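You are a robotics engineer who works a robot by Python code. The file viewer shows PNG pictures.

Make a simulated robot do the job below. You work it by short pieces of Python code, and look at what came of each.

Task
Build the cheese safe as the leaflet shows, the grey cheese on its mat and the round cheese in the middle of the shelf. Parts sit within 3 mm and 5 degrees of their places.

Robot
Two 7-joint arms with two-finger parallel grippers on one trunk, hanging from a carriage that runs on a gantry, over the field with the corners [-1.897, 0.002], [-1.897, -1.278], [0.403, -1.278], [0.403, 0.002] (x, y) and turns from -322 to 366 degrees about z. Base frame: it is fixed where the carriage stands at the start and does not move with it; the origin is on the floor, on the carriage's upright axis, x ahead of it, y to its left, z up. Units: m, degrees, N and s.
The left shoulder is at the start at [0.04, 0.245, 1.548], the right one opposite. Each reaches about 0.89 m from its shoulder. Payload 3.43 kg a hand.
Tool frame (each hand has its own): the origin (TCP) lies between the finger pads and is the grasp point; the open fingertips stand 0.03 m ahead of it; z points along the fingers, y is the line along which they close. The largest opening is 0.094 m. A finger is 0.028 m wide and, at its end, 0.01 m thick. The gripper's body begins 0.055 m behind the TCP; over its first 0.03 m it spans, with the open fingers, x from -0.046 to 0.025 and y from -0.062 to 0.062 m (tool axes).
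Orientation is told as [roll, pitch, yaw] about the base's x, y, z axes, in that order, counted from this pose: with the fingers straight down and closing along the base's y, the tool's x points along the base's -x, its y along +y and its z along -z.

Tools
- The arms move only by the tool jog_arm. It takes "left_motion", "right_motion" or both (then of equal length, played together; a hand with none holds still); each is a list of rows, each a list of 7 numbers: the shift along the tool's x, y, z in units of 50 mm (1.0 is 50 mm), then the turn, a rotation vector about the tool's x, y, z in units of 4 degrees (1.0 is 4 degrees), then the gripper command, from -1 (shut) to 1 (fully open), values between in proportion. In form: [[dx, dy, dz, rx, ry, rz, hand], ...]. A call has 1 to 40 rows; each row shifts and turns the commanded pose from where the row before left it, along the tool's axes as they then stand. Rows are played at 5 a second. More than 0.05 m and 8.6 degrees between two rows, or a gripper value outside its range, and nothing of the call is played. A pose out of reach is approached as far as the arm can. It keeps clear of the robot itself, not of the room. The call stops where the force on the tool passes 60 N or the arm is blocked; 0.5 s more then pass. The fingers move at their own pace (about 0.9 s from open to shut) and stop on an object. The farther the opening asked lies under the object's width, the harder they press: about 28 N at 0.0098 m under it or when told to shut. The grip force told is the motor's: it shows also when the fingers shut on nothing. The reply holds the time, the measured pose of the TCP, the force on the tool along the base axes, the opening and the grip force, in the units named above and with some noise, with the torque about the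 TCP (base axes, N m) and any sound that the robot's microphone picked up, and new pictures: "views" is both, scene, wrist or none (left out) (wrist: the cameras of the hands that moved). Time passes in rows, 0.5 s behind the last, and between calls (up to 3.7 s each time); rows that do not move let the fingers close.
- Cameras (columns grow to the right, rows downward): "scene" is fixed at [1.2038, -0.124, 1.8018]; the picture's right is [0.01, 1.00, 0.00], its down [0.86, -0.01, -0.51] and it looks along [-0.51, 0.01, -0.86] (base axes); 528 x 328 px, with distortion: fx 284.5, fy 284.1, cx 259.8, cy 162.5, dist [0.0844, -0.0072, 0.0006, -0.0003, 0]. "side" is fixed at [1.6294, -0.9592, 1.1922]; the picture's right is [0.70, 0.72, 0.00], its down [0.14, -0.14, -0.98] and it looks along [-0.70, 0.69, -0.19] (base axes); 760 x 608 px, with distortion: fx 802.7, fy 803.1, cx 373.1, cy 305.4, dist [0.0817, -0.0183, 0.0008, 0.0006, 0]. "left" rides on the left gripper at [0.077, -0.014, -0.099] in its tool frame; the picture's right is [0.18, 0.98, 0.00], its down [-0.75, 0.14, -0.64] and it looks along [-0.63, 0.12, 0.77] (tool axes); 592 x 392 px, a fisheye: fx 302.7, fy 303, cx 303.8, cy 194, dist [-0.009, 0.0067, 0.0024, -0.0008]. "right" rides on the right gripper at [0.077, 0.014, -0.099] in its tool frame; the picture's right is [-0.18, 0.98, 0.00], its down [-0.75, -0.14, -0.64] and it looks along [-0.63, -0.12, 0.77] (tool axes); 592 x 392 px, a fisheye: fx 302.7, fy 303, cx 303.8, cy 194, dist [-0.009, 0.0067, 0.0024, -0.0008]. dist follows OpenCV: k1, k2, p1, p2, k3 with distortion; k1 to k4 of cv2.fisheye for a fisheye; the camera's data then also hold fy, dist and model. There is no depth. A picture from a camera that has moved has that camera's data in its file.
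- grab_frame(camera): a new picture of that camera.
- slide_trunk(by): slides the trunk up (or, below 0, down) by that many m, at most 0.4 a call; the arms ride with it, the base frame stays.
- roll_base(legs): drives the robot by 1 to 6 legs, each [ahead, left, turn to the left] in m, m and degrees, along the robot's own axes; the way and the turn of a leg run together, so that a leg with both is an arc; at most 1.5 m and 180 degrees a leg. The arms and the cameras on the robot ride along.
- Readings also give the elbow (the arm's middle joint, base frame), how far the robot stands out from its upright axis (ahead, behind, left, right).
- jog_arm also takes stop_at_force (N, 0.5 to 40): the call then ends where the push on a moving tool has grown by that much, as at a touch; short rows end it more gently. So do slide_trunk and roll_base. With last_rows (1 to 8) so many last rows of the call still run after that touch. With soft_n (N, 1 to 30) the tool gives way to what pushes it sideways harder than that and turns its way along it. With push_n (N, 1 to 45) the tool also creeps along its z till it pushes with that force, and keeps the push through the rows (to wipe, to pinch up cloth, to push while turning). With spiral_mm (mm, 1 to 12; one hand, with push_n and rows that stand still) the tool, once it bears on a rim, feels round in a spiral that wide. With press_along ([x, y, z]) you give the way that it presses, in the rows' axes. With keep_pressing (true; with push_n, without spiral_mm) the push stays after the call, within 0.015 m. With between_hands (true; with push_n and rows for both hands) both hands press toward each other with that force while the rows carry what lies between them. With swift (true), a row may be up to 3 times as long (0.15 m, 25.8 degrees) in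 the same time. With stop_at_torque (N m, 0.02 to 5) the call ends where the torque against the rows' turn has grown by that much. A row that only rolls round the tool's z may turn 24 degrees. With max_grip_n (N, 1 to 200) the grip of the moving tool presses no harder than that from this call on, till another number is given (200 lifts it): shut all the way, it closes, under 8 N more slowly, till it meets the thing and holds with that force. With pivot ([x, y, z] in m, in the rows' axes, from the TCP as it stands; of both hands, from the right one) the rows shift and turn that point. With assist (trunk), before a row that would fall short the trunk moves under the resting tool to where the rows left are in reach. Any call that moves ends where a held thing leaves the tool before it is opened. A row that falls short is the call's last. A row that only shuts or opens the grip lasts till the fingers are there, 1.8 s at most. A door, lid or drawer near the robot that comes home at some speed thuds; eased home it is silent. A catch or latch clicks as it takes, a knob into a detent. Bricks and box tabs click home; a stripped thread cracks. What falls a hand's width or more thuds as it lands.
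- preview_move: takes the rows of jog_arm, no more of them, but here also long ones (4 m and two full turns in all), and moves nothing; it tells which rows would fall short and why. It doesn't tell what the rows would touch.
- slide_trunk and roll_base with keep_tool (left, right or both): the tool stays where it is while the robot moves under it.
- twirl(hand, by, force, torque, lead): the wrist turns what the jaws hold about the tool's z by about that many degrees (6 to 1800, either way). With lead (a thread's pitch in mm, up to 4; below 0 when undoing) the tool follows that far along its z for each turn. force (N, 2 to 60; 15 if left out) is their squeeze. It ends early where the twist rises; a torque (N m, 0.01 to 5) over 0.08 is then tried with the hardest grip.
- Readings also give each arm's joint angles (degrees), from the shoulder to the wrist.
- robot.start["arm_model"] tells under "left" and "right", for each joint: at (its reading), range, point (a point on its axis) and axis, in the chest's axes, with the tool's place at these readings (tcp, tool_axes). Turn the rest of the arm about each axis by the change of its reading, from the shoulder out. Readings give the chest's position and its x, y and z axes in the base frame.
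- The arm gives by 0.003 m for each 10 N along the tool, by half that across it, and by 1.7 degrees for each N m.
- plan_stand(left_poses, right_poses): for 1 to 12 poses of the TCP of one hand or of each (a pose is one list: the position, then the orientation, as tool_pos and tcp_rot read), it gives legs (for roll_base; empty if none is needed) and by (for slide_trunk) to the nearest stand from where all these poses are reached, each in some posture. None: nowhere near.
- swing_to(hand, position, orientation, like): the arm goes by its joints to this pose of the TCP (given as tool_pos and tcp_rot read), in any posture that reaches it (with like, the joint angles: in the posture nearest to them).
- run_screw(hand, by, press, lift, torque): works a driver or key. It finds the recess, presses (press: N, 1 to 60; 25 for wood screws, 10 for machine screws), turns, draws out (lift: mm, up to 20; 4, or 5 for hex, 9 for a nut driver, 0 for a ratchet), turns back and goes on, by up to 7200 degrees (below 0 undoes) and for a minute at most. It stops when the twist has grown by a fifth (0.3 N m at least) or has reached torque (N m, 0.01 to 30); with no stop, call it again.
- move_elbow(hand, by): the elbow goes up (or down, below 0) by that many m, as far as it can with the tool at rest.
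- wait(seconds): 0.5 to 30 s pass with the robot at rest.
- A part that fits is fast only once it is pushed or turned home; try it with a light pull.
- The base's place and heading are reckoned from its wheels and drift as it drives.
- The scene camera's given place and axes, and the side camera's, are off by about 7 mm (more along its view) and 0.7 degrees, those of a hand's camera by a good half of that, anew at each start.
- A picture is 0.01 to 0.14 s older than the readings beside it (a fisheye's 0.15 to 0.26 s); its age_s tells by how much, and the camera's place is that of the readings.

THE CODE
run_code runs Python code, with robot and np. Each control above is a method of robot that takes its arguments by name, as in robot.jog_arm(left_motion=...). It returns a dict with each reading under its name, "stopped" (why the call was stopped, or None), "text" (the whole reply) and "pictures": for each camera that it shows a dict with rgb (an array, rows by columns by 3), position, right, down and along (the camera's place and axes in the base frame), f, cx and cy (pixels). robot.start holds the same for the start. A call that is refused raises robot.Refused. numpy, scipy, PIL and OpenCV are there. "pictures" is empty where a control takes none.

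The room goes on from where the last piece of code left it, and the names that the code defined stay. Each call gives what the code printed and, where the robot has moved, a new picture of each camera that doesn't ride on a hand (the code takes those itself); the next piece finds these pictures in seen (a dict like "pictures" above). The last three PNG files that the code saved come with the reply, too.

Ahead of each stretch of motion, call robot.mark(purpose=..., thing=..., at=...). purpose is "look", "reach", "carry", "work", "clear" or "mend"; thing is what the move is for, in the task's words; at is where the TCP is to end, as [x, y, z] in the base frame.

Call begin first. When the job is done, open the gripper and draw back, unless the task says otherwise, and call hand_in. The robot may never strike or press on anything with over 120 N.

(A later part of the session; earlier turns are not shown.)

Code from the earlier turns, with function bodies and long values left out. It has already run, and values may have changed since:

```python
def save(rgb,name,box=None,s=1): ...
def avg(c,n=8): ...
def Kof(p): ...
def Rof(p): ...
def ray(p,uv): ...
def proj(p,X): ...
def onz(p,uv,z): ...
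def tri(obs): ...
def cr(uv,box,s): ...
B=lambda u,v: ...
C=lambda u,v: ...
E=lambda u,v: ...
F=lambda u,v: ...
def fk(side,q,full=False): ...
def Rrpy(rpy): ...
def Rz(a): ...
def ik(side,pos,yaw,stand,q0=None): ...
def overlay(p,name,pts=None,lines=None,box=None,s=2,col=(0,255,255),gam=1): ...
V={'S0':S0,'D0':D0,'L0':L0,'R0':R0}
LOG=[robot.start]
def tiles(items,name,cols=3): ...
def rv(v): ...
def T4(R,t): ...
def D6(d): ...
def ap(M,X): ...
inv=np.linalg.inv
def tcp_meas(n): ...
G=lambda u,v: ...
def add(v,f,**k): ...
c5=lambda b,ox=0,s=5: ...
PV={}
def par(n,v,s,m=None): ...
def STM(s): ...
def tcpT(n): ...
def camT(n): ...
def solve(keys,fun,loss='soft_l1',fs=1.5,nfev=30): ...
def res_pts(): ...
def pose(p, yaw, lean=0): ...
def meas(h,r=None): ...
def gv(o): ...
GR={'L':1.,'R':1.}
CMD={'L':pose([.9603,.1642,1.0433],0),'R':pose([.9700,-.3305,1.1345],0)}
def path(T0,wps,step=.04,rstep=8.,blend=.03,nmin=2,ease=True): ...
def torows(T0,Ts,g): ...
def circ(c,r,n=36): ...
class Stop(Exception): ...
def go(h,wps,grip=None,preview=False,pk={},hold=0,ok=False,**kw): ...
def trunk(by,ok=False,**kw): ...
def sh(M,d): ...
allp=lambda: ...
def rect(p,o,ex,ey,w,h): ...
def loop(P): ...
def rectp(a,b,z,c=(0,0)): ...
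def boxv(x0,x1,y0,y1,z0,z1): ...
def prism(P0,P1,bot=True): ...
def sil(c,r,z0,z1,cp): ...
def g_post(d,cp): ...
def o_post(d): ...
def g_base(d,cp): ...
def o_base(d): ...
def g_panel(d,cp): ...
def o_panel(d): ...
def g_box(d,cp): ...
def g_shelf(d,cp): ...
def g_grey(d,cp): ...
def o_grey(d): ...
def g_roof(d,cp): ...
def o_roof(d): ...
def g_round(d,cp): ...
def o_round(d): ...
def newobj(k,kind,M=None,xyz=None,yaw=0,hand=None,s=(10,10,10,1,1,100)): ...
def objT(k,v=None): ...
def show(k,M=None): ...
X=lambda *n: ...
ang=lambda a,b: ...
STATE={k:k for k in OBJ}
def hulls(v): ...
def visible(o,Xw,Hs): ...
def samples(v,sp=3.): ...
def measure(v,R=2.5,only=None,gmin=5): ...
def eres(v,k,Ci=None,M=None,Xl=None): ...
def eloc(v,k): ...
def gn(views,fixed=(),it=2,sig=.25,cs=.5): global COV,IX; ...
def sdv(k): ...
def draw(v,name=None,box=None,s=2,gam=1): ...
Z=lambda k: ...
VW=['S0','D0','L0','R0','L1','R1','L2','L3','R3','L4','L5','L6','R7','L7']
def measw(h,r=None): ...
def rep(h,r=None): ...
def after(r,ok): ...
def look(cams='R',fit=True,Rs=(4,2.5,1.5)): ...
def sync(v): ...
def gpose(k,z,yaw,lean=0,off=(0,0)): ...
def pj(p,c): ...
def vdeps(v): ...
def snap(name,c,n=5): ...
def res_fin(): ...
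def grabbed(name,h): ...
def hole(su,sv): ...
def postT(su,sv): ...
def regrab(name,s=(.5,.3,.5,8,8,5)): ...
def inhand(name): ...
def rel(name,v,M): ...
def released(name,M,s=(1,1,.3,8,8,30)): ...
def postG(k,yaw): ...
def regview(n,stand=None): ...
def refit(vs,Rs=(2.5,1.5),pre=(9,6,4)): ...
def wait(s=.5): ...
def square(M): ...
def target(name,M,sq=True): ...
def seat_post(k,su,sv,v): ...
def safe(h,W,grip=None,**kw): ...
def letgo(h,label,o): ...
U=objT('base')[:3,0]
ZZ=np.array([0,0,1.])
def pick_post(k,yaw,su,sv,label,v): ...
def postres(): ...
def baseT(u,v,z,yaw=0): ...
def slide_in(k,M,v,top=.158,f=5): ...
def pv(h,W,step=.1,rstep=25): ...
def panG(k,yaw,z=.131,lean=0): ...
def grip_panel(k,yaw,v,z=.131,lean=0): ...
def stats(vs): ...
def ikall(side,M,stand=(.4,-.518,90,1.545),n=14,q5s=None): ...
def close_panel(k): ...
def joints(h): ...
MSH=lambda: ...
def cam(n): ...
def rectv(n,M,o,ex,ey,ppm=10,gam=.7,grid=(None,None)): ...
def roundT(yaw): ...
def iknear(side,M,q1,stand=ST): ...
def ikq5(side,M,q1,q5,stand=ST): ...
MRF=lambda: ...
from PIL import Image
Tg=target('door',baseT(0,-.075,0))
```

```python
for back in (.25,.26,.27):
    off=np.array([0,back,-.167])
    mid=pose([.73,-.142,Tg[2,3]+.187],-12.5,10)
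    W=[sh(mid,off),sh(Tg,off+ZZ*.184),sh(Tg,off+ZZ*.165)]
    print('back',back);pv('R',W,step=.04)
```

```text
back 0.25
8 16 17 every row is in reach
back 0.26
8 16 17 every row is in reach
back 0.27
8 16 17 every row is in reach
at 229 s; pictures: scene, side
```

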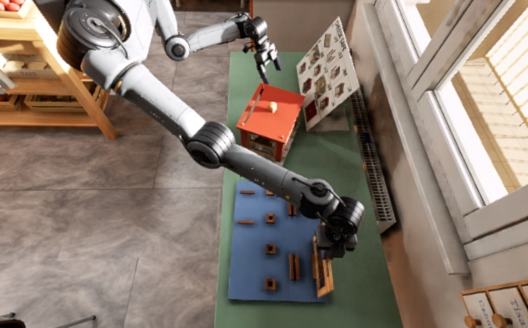

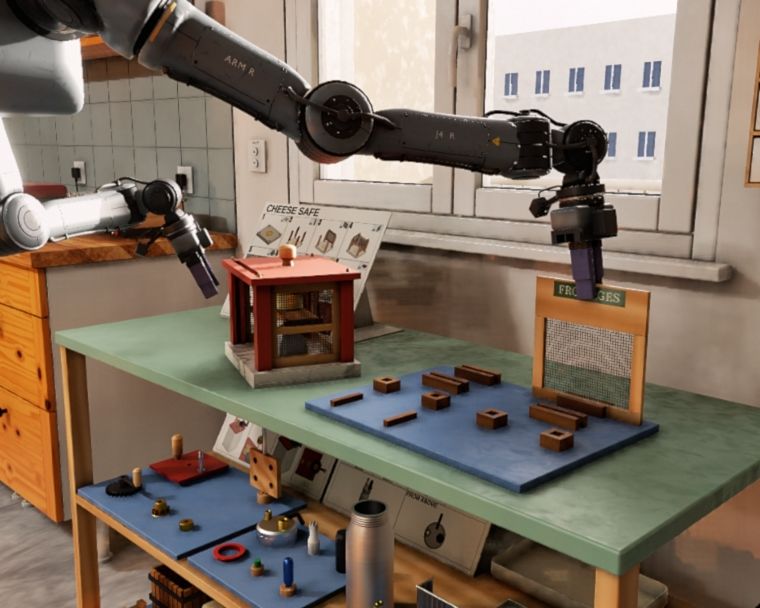

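```python
robot.mark(purpose='carry',thing='door',at=[float(x) for x in Tg[:3,3]])
trunk(.166)
r=robot.roll_base(legs=[[-.255,0,0]]);LOG.append(r);print(r['text'])
par('st3',PV['st2'],[3,3,5]);STAND=3
for h in 'LR': CMD[h]=measw(h)
if r['stopped']: raise Stop(r['stopped'])
mid=pose([.73,-.142,Tg[2,3]+.188],-12.5,10)
safe('R',[mid,sh(Tg,ZZ*.184)],pk=dict(step=.035,blend=.06))
wait()
vs=look('LRDS');print(vs)
Image.fromarray(robot.grab_frame(camera='left')['pictures']['left']['rgb']).resize((1184,784),Image.LANCZOS).save('a.png')
Image.fromarray(robot.grab_frame(camera='right')['pictures']['right']['rgb']).resize((1184,784),Image.LANCZOS).save('b.png')
```

```text
L t 231.2 pos [ 190.   -40.  1075.5] rot [0.4, -25.2, 55.2] err [-0.8  2.1  0.7] F [-0.2, -0.5, 0.2] Tq [-0.01, 0.0, 0.02] open 0.0939 0.1 q [3.5, -12.0, 22.9, 100.3, -61.7, -80.0, 3.3] trunk 0.003 stop None
   > the left upper arm leant on something, up to 10 N
R t 231.2 pos [1010.3   87.  1158.8] rot [-0.2, -10.1, -2.2] err [-0.3 -1.4 -0.9] F [-0.1, -0.7, -0.8] Tq [0.01, -0.02, -0.02] open 0.0072 28.0 q [50.7, 26.9, 9.5, 34.6, 4.7, -85.6, 60.7] trunk 0.003 stop None
   > the left upper arm leant on something, up to 10 N
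clock: 233.9
left_tool_pos: [0.192, -0.2944, 1.0748]
left_tcp_rot: [0.4, -25.1, 54.9]
left_ft_force: [0.1, 0.1, 0.2]
left_wrist_torque: [-0.01, -0.01, 0.0]
left_opening: 0.0939
left_grip_force: 0.1
left_joint angles: [4.1, -9.0, 21.3, 99.3, -67.3, -78.3, 11.3]
left_elbow: [0.195, -0.6802, 1.2135]
right_tool_pos: [1.0104, -0.1668, 1.1588]
right_tcp_rot: [-0.2, -10.1, -2.2]
right_ft_force: [0.1, 0.4, -1.8]
right_wrist_torque: [-0.01, 0.03, 0.0]
right_opening: 0.0072
right_grip_force: 28.5
right_joint angles: [50.8, 26.9, 9.5, 34.4, 4.7, -85.6, 60.7]
right_elbow: [0.7984, -0.4803, 1.3777]
trunk travel left (down, up): [-0.778, 0.003]
robot x, y, heading: [0.3999, -0.7732, 90.1]
stands out: [0.661, 0.094, 0.365, 0.647]
chest position: [0.3988, -0.771, 1.5452]
chest axes: [[0.0015, 1.0, -0.0002], [-1.0, 0.0015, 0.0001], [0.0001, 0.0002, 1.0]]
stops so far: 1
18 every row is in reach
R t 238.5 pos [ 444.8 -116.  1193.6] rot [-0.4, -10.1, -22.6] err [0.8 1.7 1.1] F [-0.3, 0.3, -2.0] Tq [0.0, -0.04, 0.01] open 0.0072 27.6 q [61.7, -18.3, -19.7, 25.0, 24.4, -96.0, 112.6] trunk 0.003 stop None
L47 tray:46/0.26 base:93/0.28 post1P:52/0.42 post2P:73/0.17 post4P:15/0.10 shelfP:38/0.20 greyP:52/0.36 roofP:112/0.20 sBP:31/0.63 roundP:9/0.19 doorh:3/0.28 [ 0.4  0.6  0.  -1.6 -0.   0.3]
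R47 tray:97/0.15 roofP:112/0.15 doorh:104/0.38 [-0.7  0.  -0.3 -2.4 -0.3 -0.3]
D47 tray:188/0.20 base:65/0.24 post2P:108/0.15 post3P:83/0.14 post4P:91/0.12 roofP:169/0.16 sBP:16/0.15 sAP:71/0.35 doorh:174/0.24 
S47 tray:136/0.13 base:33/0.31 post1P:11/0.82 post3P:17/0.33 post4P:12/0.09 roofP:92/0.22 backP:4/0.70 sAP:15/0.48 doorh:85/0.32 
tcpL47 [ 190.85 -296.68 1074.74] yaw 54.94 tilt [-13.59 -20.23]
tcpR47 [ 444.91 -117.04 1193.97] yaw -22.56 tilt [-9.13  3.99]
['L47', 'R47', 'D47', 'S47']
at 239 s; pictures: scene, side, a.png, b.png
```

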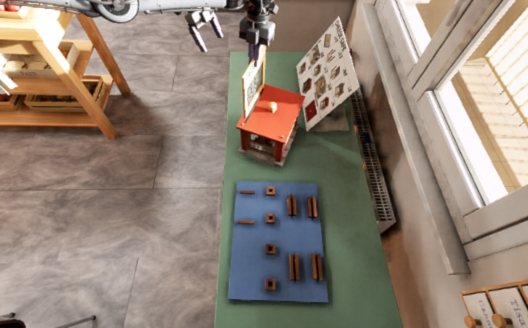

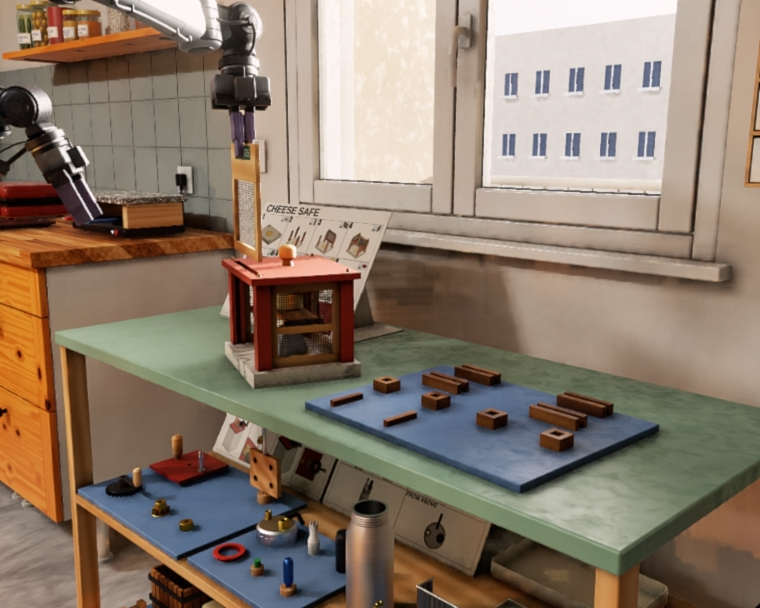

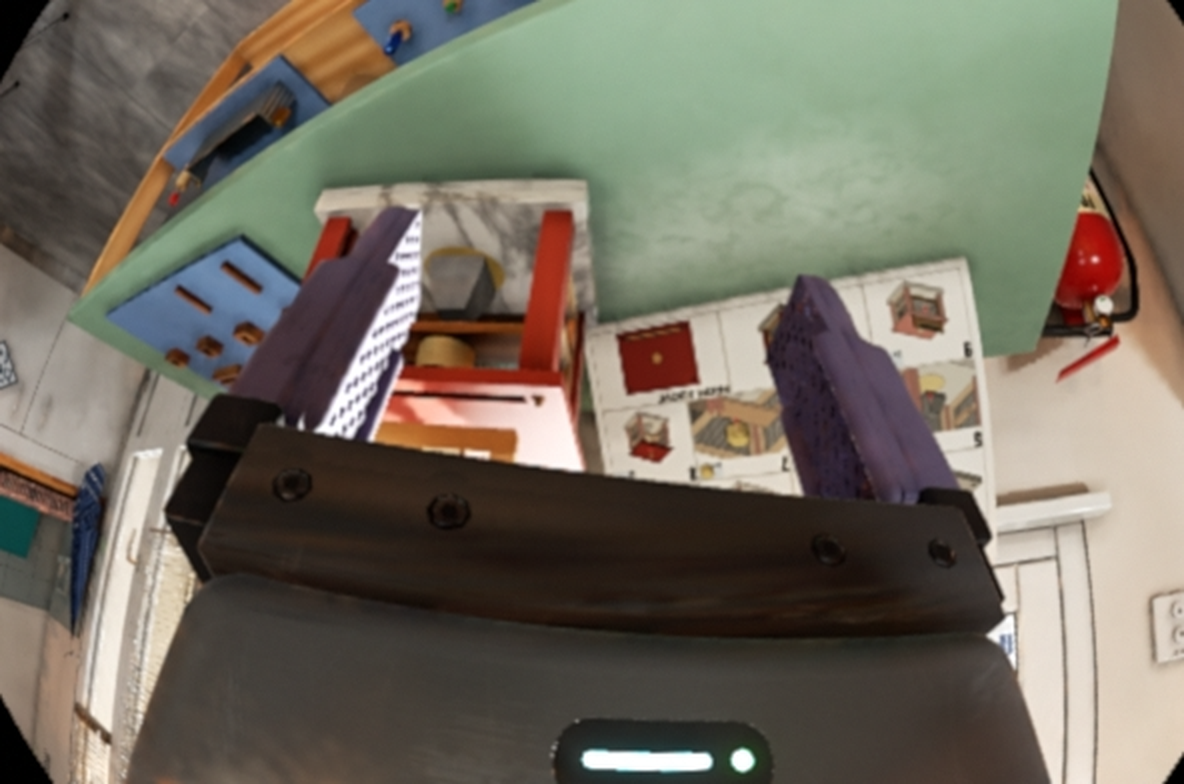

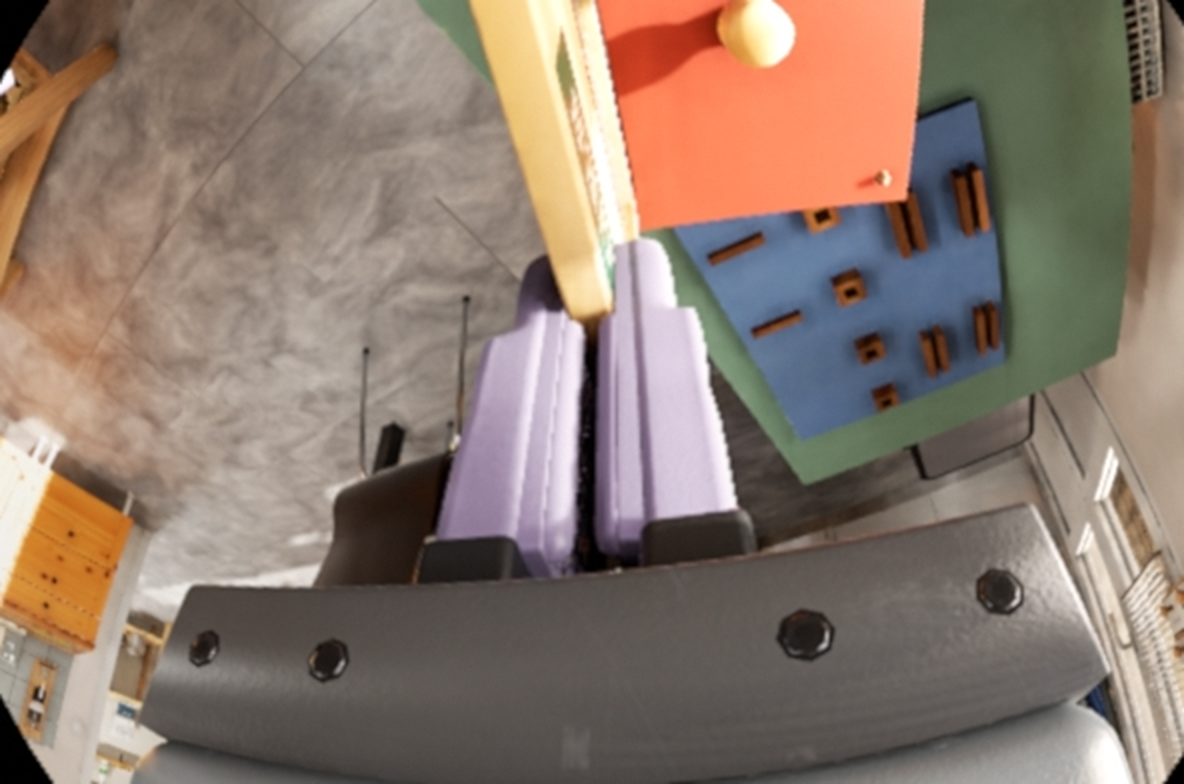

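```python
for i,r in enumerate(LOG):
    if 'leant' in r['text']: print(i,len(LOG),[l for l in r['text'].split('\n') if 'leant' in l or 'clock' in l or 'left_joint' in l or 'left_elbow' in l or 'chest pos' in l])
for r in LOG[-14:]: print(r['clock'],r['left_joint angles'],np.round(np.array(r['left_elbow'])-r['chest position'],3))
print(LOG[-4]['text'])
print(joints('L'))
print(robot.start['arm_model']['left'])
regrab('door',(.5,.3,.5,8,8,5))
for v in vs: V[v]['objs']=[STATE['door'] if k=='doorh' else k for k in V[v]['objs']]
refit(vs,(3,2,1.5));inhand('door');rel('door','R47',baseT(0,-.075,0));show('roof',inv(objT('base'))@objT('roofP'))
draw('D47','a.png',(190,120,370,300),5);draw('L47','b.png',(150,80,310,245),6);draw('R47','c.png',(220,0,480,170),4)
```

```text
103 107 ['clock: 231.2', 'left_joint angles: [3.5, -12.0, 22.9, 100.3, -61.7, -80.0, 3.3]', 'left_elbow: [0.2118, -0.4257, 1.2124]', 'the left upper arm leant on something, up to 10 N', 'chest position: [0.4005, -0.5171, 1.5443]']
210.1 [11.8, 11.8, 7.1, 56.0, -48.4, -62.9, -55.0] [-0.318  0.139 -0.319]
216.9 [21.4, -9.5, -41.4, 79.2, -13.4, -96.0, 70.3] [-0.17   0.185 -0.301]
217.4 [21.3, -9.5, -41.3, 79.3, -13.4, -96.0, 70.2] [-0.173  0.185 -0.302]
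220.5 [21.5, -8.8, -43.3, 74.4, -12.1, -90.7, 71.1] [-0.173  0.184 -0.304]
221.4 [21.6, -8.8, -43.3, 74.4, -12.0, -90.7, 71.1] [-0.173  0.184 -0.304]
224.4 [3.5, -11.7, 22.9, 100.2, -62.2, -79.6, 3.8] [-0.189  0.092 -0.333]
224.9 [3.4, -11.6, 22.6, 100.2, -62.0, -79.7, 4.0] [-0.191  0.091 -0.329]
226.8 [3.7, -11.8, 22.9, 100.3, -62.5, -80.0, 4.2] [-0.192  0.093 -0.332]
227.6 [3.5, -11.6, 22.7, 100.2, -62.3, -79.8, 4.2] [-0.191  0.087 -0.334]
228.5 [3.6, -11.6, 22.7, 100.2, -62.3, -79.8, 4.2] [-0.191  0.087 -0.334]
231.2 [3.5, -12.0, 22.9, 100.3, -61.7, -80.0, 3.3] [-0.189  0.091 -0.332]
233.9 [4.1, -9.0, 21.3, 99.3, -67.3, -78.3, 11.3] [-0.204  0.091 -0.332]
238.5 [4.2, -9.3, 21.5, 99.4, -67.6, -78.5, 11.3] [-0.2    0.092 -0.334]
239.0 [4.2, -9.3, 21.5, 99.4, -67.6, -78.5, 11.3] [-0.2    0.092 -0.334]
clock: 231.2
left_tool_pos: [0.1899, -0.0392, 1.0755]
left_tcp_rot: [0.4, -25.2, 55.2]
left_ft_force: [-0.2, -0.5, 0.2]
left_wrist_torque: [-0.01, 0.0, 0.02]
left_opening: 0.0939
left_grip_force: 0.1
left_joint angles: [3.5, -12.0, 22.9, 100.3, -61.7, -80.0, 3.3]
left_elbow: [0.2118, -0.4257, 1.2124]
right_tool_pos: [1.0102, 0.0879, 1.1588]
right_tcp_rot: [-0.2, -10.1, -2.2]
right_ft_force: [-0.1, -0.7, -0.8]
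right_wrist_torque: [0.01, -0.02, -0.02]
right_opening: 0.0072
right_grip_force: 28.0
right_joint angles: [50.7, 26.9, 9.5, 34.6, 4.7, -85.6, 60.7]
right_elbow: [0.8037, -0.2258, 1.3774]
the left upper arm leant on something, up to 10 N
trunk travel left (down, up): [-0.778, 0.003]
robot x, y, heading: [0.4023, -0.5188, 90.0]
stands out: [0.661, 0.094, 0.358, 0.647]
chest position: [0.4005, -0.5171, 1.5443]
chest axes: [[0.0, 1.0, 0.0], [-1.0, 0.0, 0.0001], [0.0001, 0.0, 1.0]]
stops so far: 1
[[ 0.225  -0.7315  1.5435]
 [ 0.152  -0.7314  1.5435]
 [ 0.1684 -0.7241  1.4435]
 [ 0.1955 -0.6778  1.2104]
 [ 0.0906 -0.4137  1.2281]
 [ 0.1456 -0.3612  1.2459]
 [ 0.1588 -0.3418  1.1961]]
{'at': [23.11, -1.81, -4.47, 69.32, 2.15, -92.5, 2.67], 'range': [[-66.0, 170.0], [-23.0, 147.0], [-147.0, 147.0], [2.0, 144.0], [-84.0, 84.0], [-115.0, 115.0], [-172.0, 172.0]], 'point': [[0.04, 0.1732, 0.0], [0.04, 0.2462, 0.0], [0.0799, 0.243, -0.0934], [0.2016, 0.233, -0.2991], [0.4847, 0.2092, -0.318], [0.5627, 0.2055, -0.3146], [0.5627, 0.2055, -0.3696]], 'axis': [[0.0, -1.0, 0.0], [0.9197, 0.0, 0.3926], [-0.3924, 0.0316, 0.9193], [-0.0841, -0.9965, -0.0017], [-0.0436, 0.002, 0.999], [-0.0467, -0.9989, 0.0], [0.0, 0.0, 1.0]], 'slides': [False, False, False, False, False, False, False], 'tcp': [0.5627, 0.2055, -0.5046], 'tool_axes': [[-1.0, 0.0, 0.0], [0.0, 1.0, 0.0], [0.0, 0.0, -1.0]]}
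L47 tray:46/0.25 base:91/0.26 post1P:52/0.41 post2P:73/0.16 post4P:15/0.11 shelfP:38/0.20 greyP:53/0.39 roofP:113/0.20 sBP:31/0.63 roundP:10/0.16 doorhh:3/0.15 [ 0.4  0.7 -0.  -1.6 -0.1  0.3]
R47 tray:98/0.16 roofP:112/0.16 doorhh:105/0.44 [-0.8 -0.  -0.2 -2.7 -0.5 -0.5]
D47 tray:188/0.20 base:65/0.24 post2P:108/0.15 post3P:83/0.13 post4P:91/0.12 roofP:168/0.16 sBP:16/0.14 sAP:70/0.34 doorhh:174/0.29 
S47 tray:136/0.13 base:33/0.31 post1P:11/0.82 post3P:17/0.33 post4P:12/0.09 roofP:93/0.22 backP:6/0.79 sAP:15/0.49 doorhh:86/0.32 
tcpL47 [ 190.77 -296.74 1074.78] yaw 54.94 tilt [-13.59 -20.24]
tcpR47 [ 444.92 -117.15 1193.87] yaw -22.55 tilt [-9.15  3.98]
doorhh [ -32.25    1.17 -199.7 ] yaw -0.04 tilt [10.3  -0.31]
rel door [  0.07   1.77 185.86] yaw 0.11 tilt [ 0.29 -0.11]
roof [  0.37  -0.12 162.99] yaw 0.16 tilt [-0.09  0.16]
at 239 s; pictures: a.png, b.png, c.png
```

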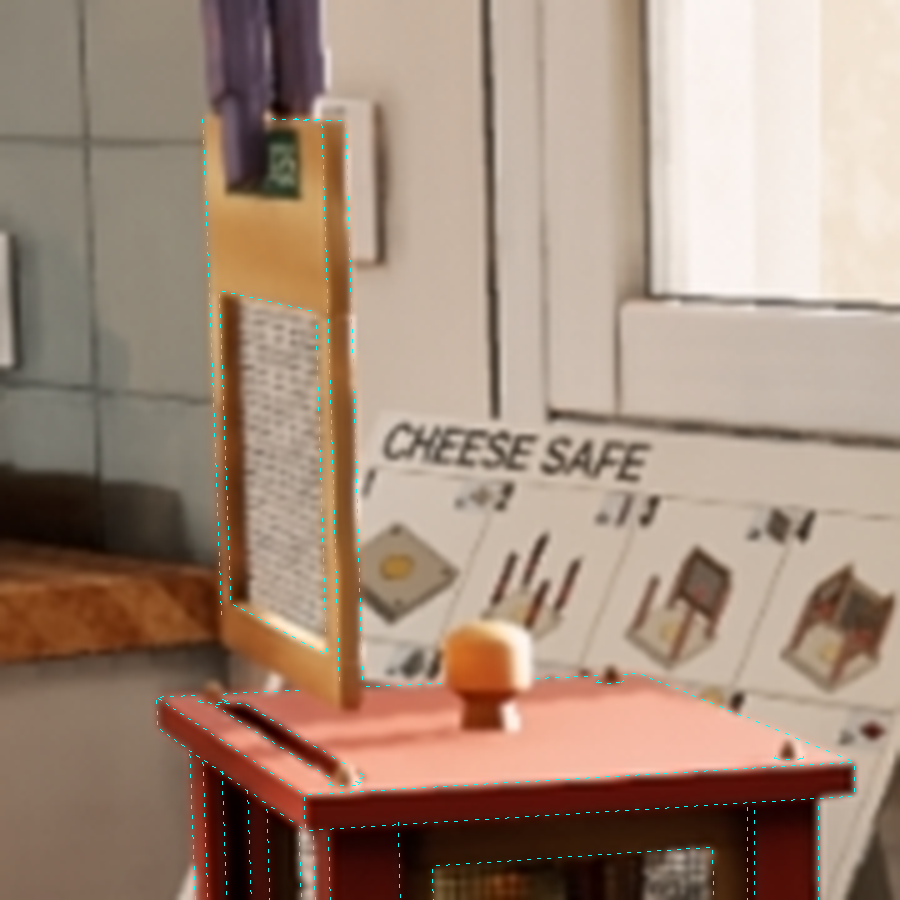

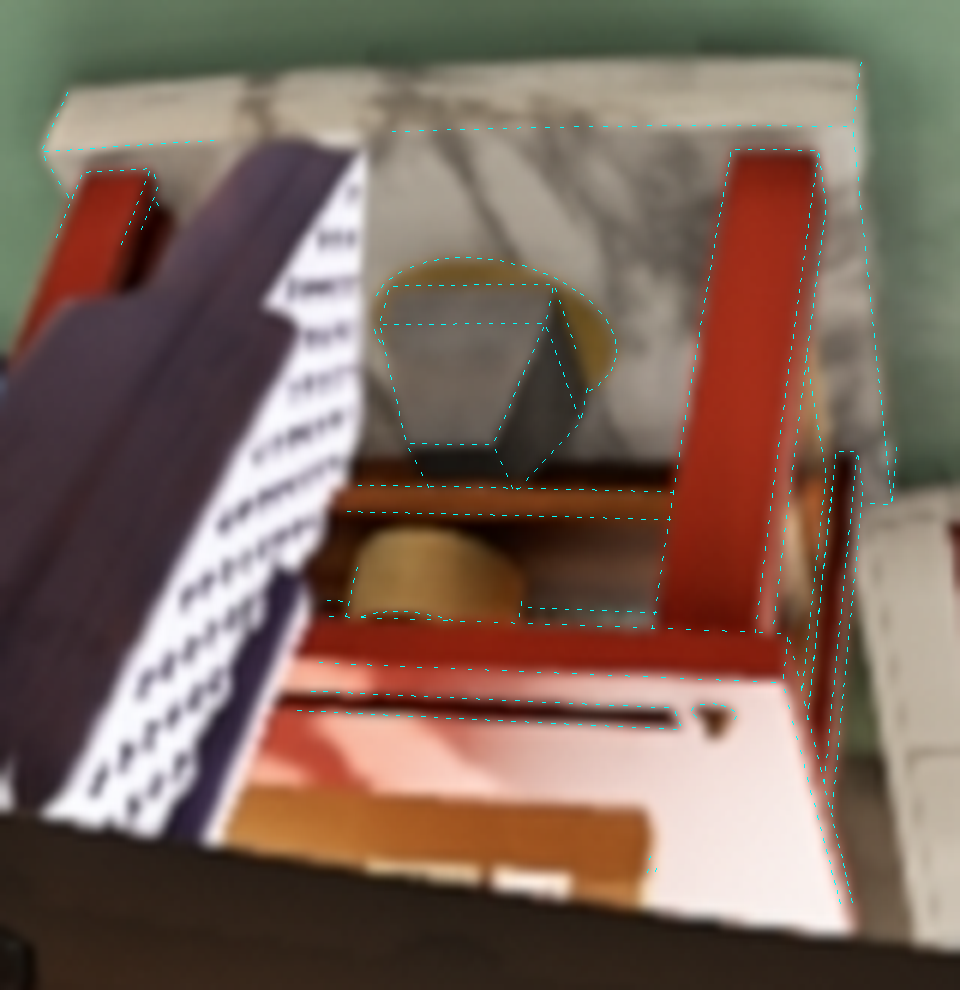

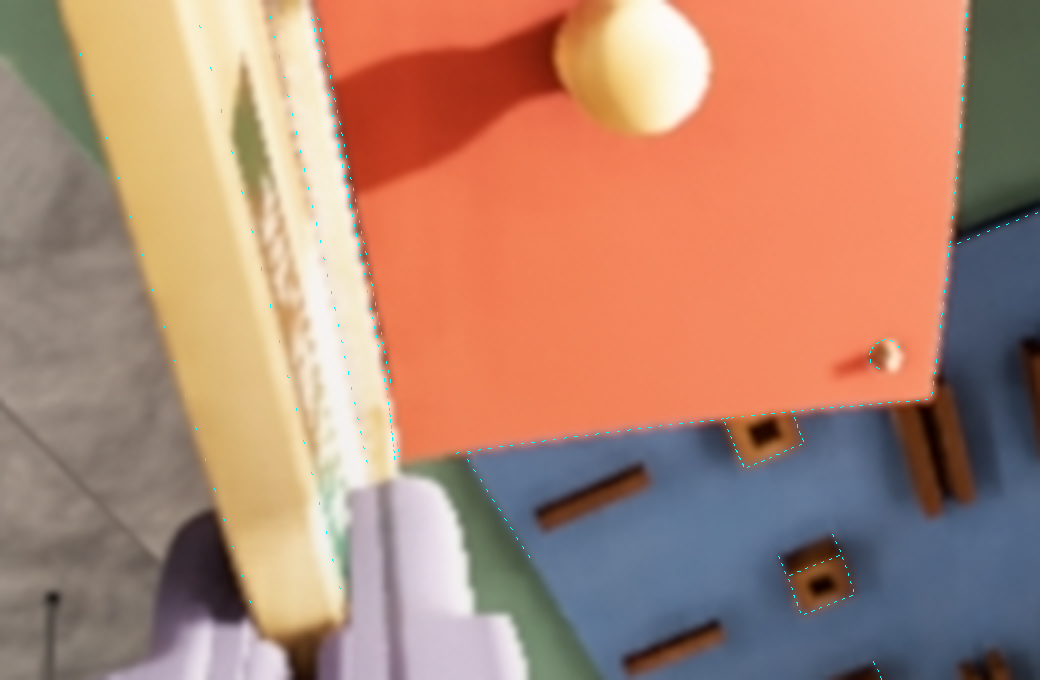

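```python
for k in ['post1P','post2P','post3P','post4P']: show(k,inv(objT('base'))@objT(k))
sync('R47');sync('L47')
MD=baseT(.0002,-.075,0,.08);Tg=target('door',MD)
TR=path(CMD['R'],[sh(Tg,ZZ*.171)],nmin=4);TL=path(CMD['L'],[pose(CMD['L'][:3,3]+[-.055,.0,0],55,20)],nmin=4)
kw=dict(right_motion=torows(CMD['R'],TR,GR['R']),left_motion=torows(CMD['L'],TL,GR['L']))
t=robot.preview_move(**kw)['text'];print(len(TR),len(TL),t)
if 'every row' in t:
    r=robot.jog_arm(**kw);LOG.append(r);CMD['R']=TR[-1];CMD['L']=TL[-1];rep('L');rep('R');after(r,False)
    wait();print(np.array(LOG[-1]['left_elbow'])-LOG[-1]['chest position'])
    vs=look('LRDS');rel('door',vs[1],MD)
    draw(vs[2],'a.png',(190,120,370,300),5);draw(vs[0],'b.png',None,2)
```

```text
post1P [-100.47   75.06    0.06] yaw 90.87 tilt [-0.    0.12]
post2P [-100.27  -75.29    0.05] yaw -179.90 tilt [ 0.04 -0.06]
post3P [99.75 75.4   0.08] yaw 0.75 tilt [-0.03  0.02]
post4P [ 99.69 -74.66   0.3 ] yaw -90.81 tilt [-0.04  0.07]
4 4 every row is in reach
L t 242.2 pos [ 136.  -294.6 1075.2] rot [-0.3, -20.1, 54.9] err [0.2 2.2 0.4] F [0.8, 0.3, 0.8] Tq [-0.01, 0.05, 0.0] open 0.0939 0.0 q [20.4, 43.6, -31.3, 96.8, -67.7, -37.7, 67.6] trunk 0.003 stop None
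R t 242.2 pos [ 443.3 -118.5 1178.2] rot [-0.3, -10.0, -22.6] err [-0.2 -0.6 -0.8] F [0.2, 0.3, -1.6] Tq [-0.01, 0.0, -0.03] open 0.0072 27.8 q [62.0, -18.9, -18.3, 21.8, 22.6, -93.0, 114.3] trunk 0.003 stop None
[-0.4705  0.1572 -0.2317]
L48 tray:39/0.06 base:56/0.31 post1P:46/0.18 post2P:80/0.16 shelfP:21/0.09 greyP:21/0.21 roofP:48/0.26 sBP:22/0.57 [-0.3  0.2 -0.2 -1.7  1.5  1.6]
R48 tray:108/0.15 roofP:112/0.09 doorhh:106/0.29 [ 0.  -0.6 -0.7 -2.4 -1.  -2.2]
D48 tray:188/0.17 base:66/0.23 post2P:98/0.13 post3P:83/0.15 post4P:91/0.12 roofP:165/0.18 sBP:16/0.18 sAP:72/0.32 doorhh:171/0.20 
S48 tray:137/0.11 base:34/0.31 post1P:10/0.79 post3P:18/0.44 post4P:13/0.13 roofP:97/0.28 backP:5/0.77 sAP:15/0.45 doorhh:83/0.34 
tcpL48 [ 135.73 -295.6  1076.01] yaw 54.81 tilt [-11.36 -16.02]
tcpR48 [ 443.33 -118.74 1179.16] yaw -22.55 tilt [-9.17  3.99]
rel door [ -0.94  -0.39 171.42] yaw 0.03 tilt [ 0.31 -0.07]
at 243 s; pictures: scene, side, a.png, b.png
```

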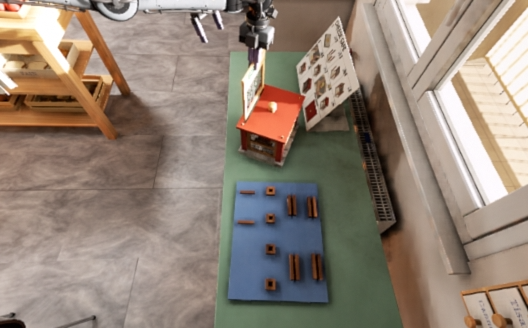

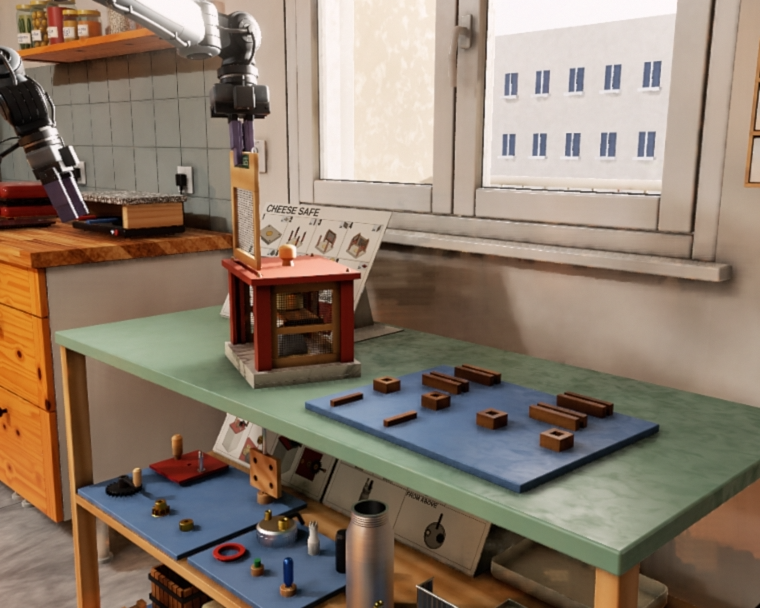

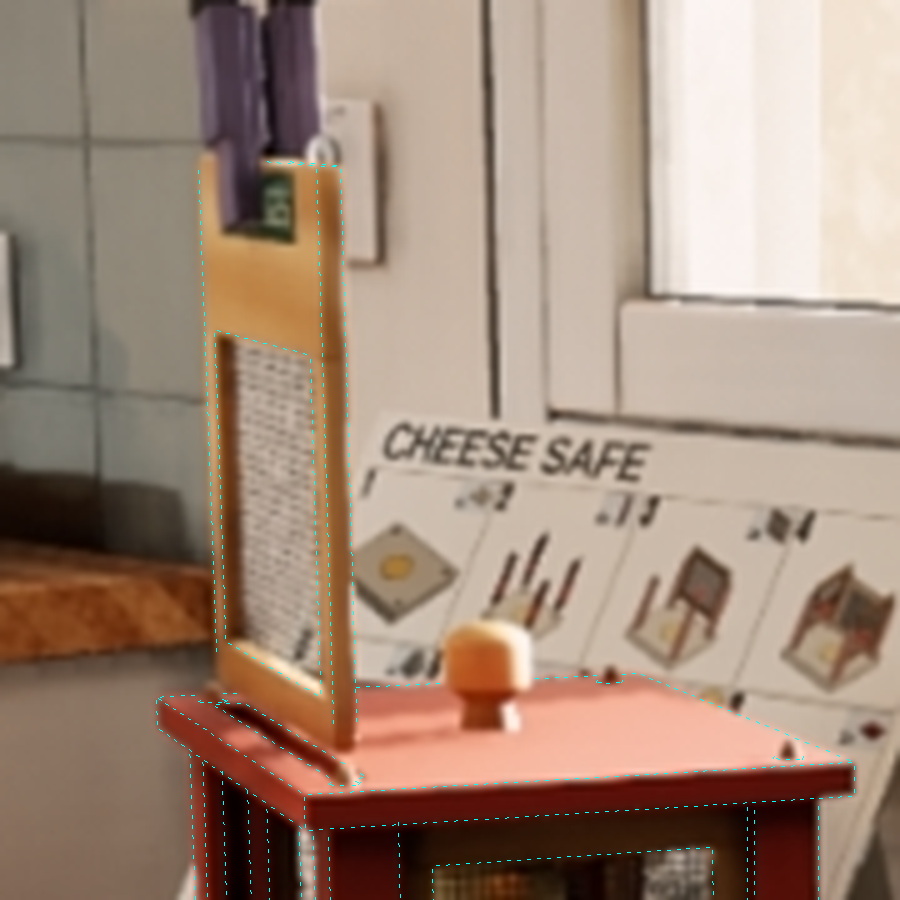

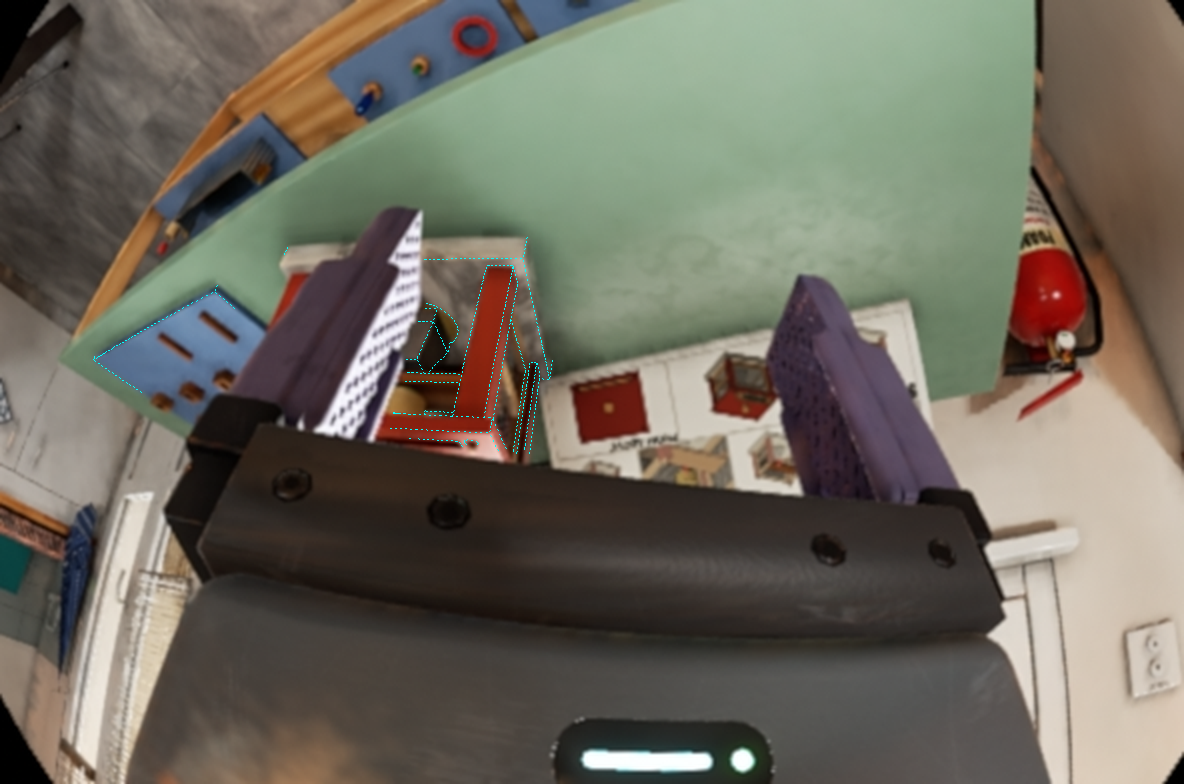

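```python
sync(vs[1])
trunk(-.174,stop_at_force=5,ok=True)
r=wait();print(r['right_mean force'],r['right_wrist_torque'],(measw('R')[:3,3]-Tg[:3,3])*1000)
vs=look('LRDS');rel('door',vs[1],MD)
draw(vs[2],'a.png',(205,190,385,395),5);draw(vs[0],'b.png',None,2);draw(vs[1],'c.png',None,2)
```

```text
L t 254.0 pos [ 135.4 -295.3  901.4] rot [-0.3, -20.2, 54.9] err [-0.4  1.4  0.6] F [0.2, 0.4, 0.2] Tq [-0.02, 0.0, -0.01] open 0.0939 0.1 q [20.6, 43.6, -31.5, 96.7, -67.6, -37.7, 67.7] trunk 0.175 stop the force on the tool changed by as much as was asked; the commanded pose is now the measured one
R t 254.0 pos [ 442.6 -117.7 1007.4] rot [-0.4, -10.0, -22.5] err [-0.7  1.   2.2] F [-0.7, 0.4, -0.4] Tq [0.01, -0.04, -0.03] open 0.0072 28.5 q [62.7, -19.1, -18.0, 20.9, 22.7, -92.8, 114.3] trunk 0.175 stop the force on the tool changed by as much as was asked; the commanded pose is now the measured one
[-0.36, -0.17, -0.1] [-0.04, 0.02, 0.01] [-0.8865  0.0642 -0.5873]
L49 tray:19/0.39 base:6/0.82 [ -2.   -4.1   1.5 -13.2   9.6  -8.3]
R49 tray:29/0.31 roofP:100/0.13 doorhh:34/0.63 [-0.3  0.8 -0.1  1.1 -2.3  0.9]
D49 tray:188/0.18 base:68/0.29 post2P:65/0.17 post3P:85/0.16 post4P:90/0.13 roofP:154/0.18 sAP:73/0.37 doorhh:82/0.22 
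S49 tray:135/0.12 base:34/0.28 post1P:9/0.82 post3P:17/0.31 post4P:14/0.14 roofP:86/0.22 backP:5/0.78 sAP:10/0.28 doorhh:16/0.29 
tcpL49 [ 142.12 -296.38  900.99] yaw 55.52 tilt [-10.57 -16.07]
tcpR49 [ 443.44 -117.04 1008.19] yaw -22.49 tilt [-9.15  4.24]
rel door [-1.18  0.26  0.54] yaw 0.01 tilt [0.19 0.15]
at 254 s; pictures: scene, side, a.png, b.png, c.png
```

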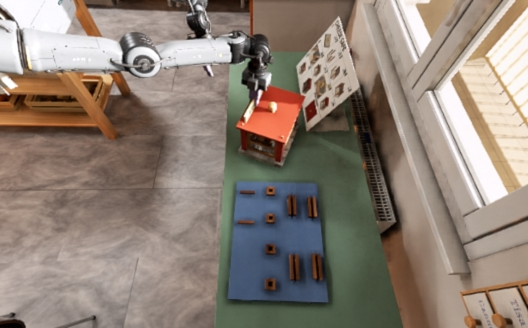

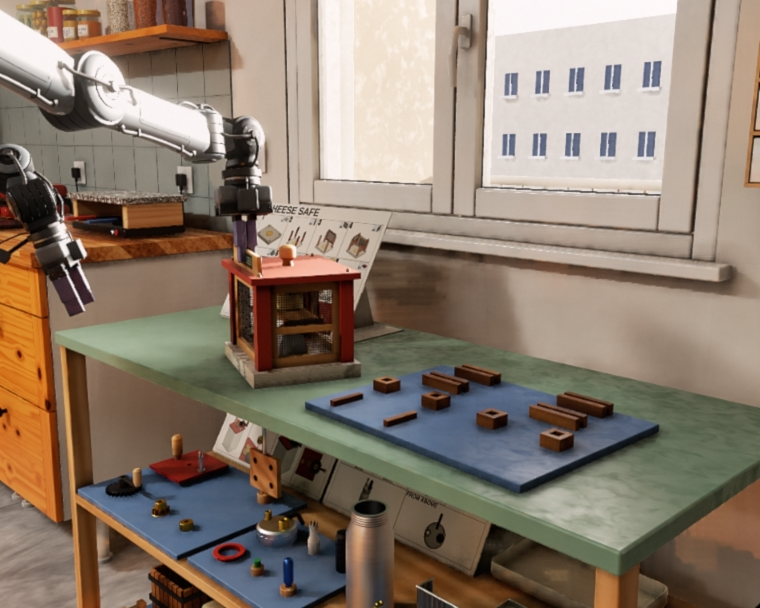

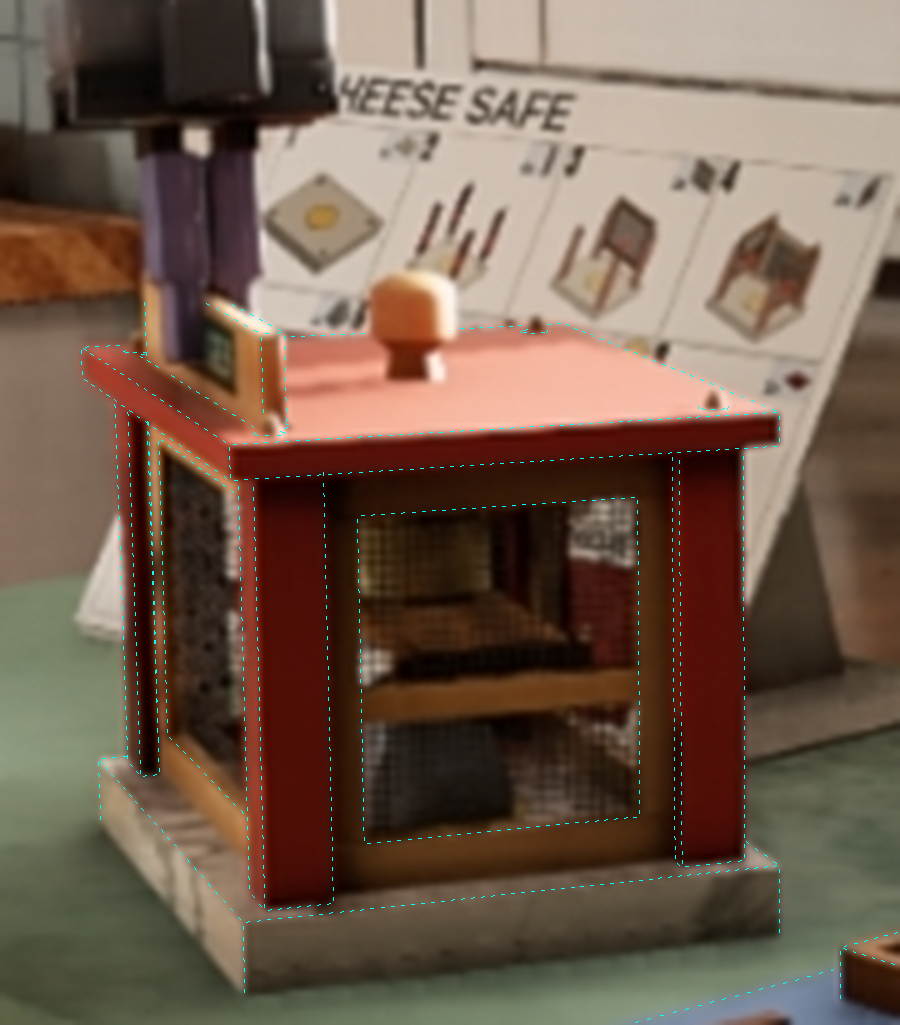

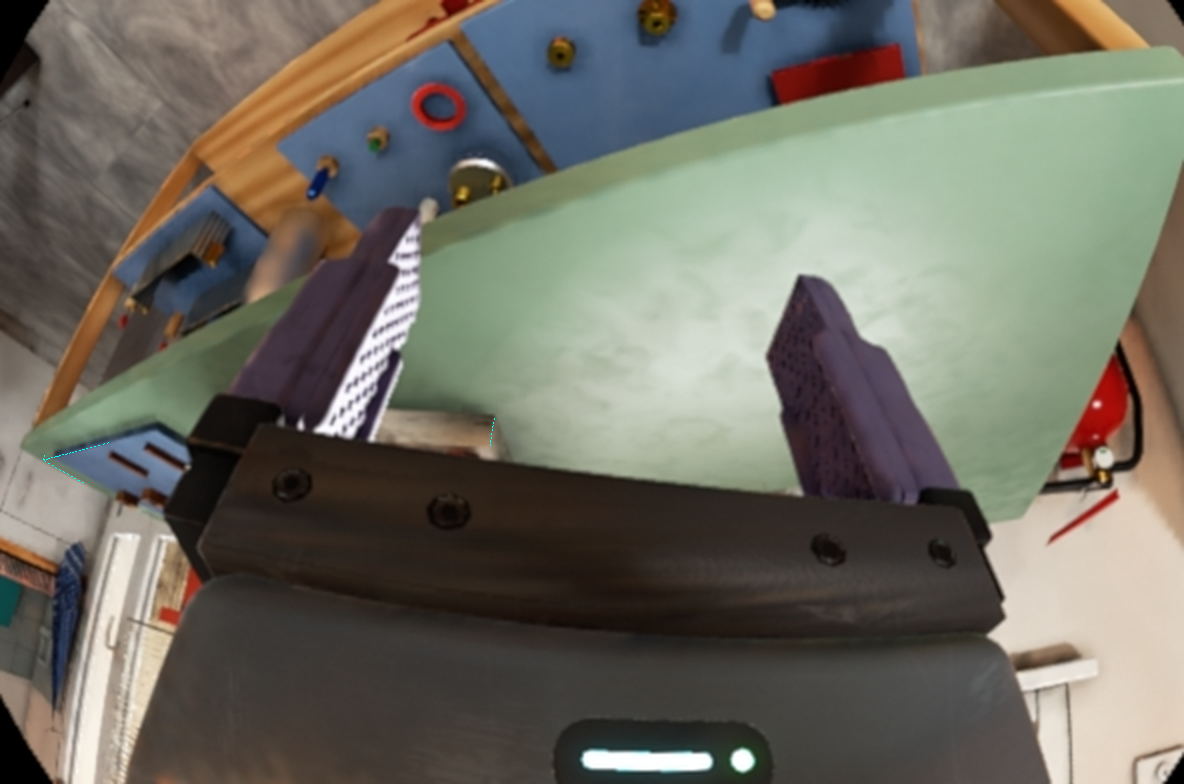

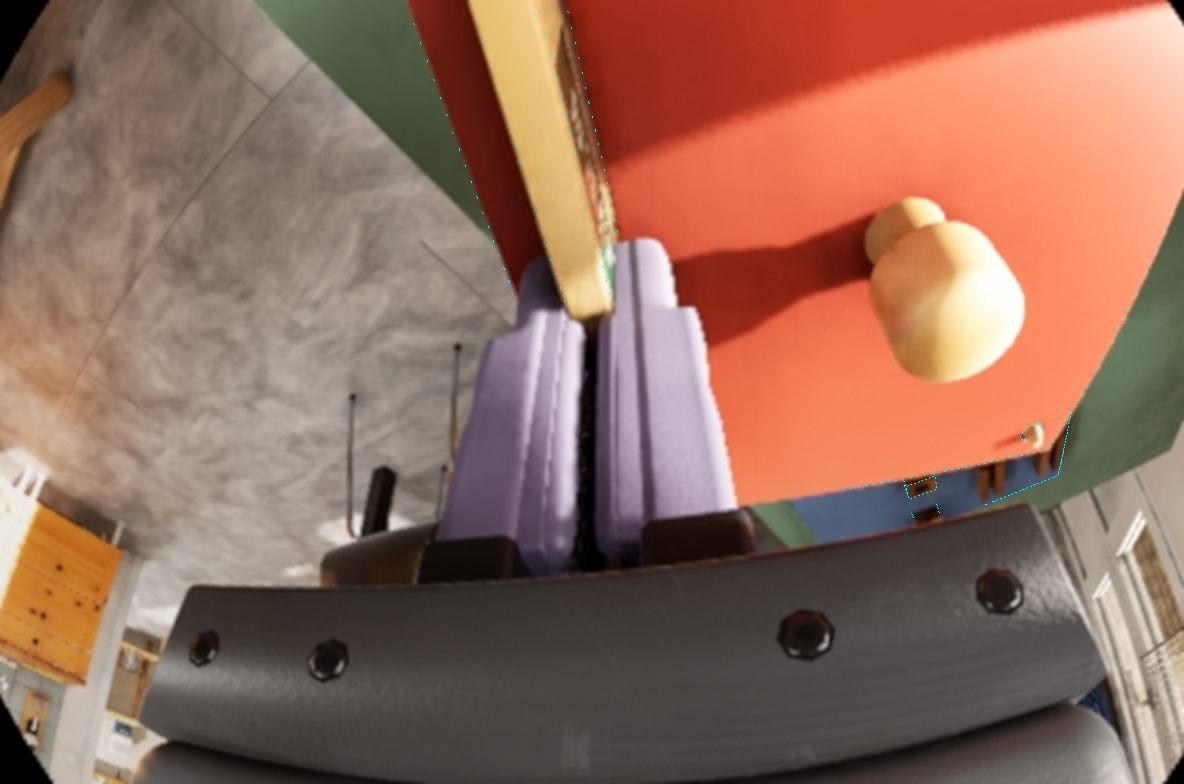

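```python
VW.remove('L49')
sync(vs[1]);Mdoor=objT(STATE['door'],vs[1])
W=[sh(CMD['R'],ZZ*.065),sh(CMD['R'],np.array([-.0,-.13,.115]))]
t=go('R',W,preview=True,pk=dict(step=.035))['text']
if 'every row' not in t:
    W=[sh(CMD['R'],ZZ*.065),sh(CMD['R'],np.array([-.02,-.07,.075]))]
    go('R',W,preview=True,pk=dict(step=.035))
```

```text
8 right hand would fall short: row 5, 6, 7, 8 (row 5: joint 6 at its end (1 is at the shoulder); short by 0.032 m and 1.0 degrees; another posture of the arm reaches the last pose; with assist the robot looks for a place from which the rows are in reach)
6 right hand would fall short: row 5, 6 (row 5: joint 2, 5, 6 at its end (1 is at the shoulder); short by 0.007 m and 0.0 degrees; another posture of the arm reaches the last pose; with assist the robot looks for a place from which the rows are in reach)
at 254 s; pictures: scene, side
```

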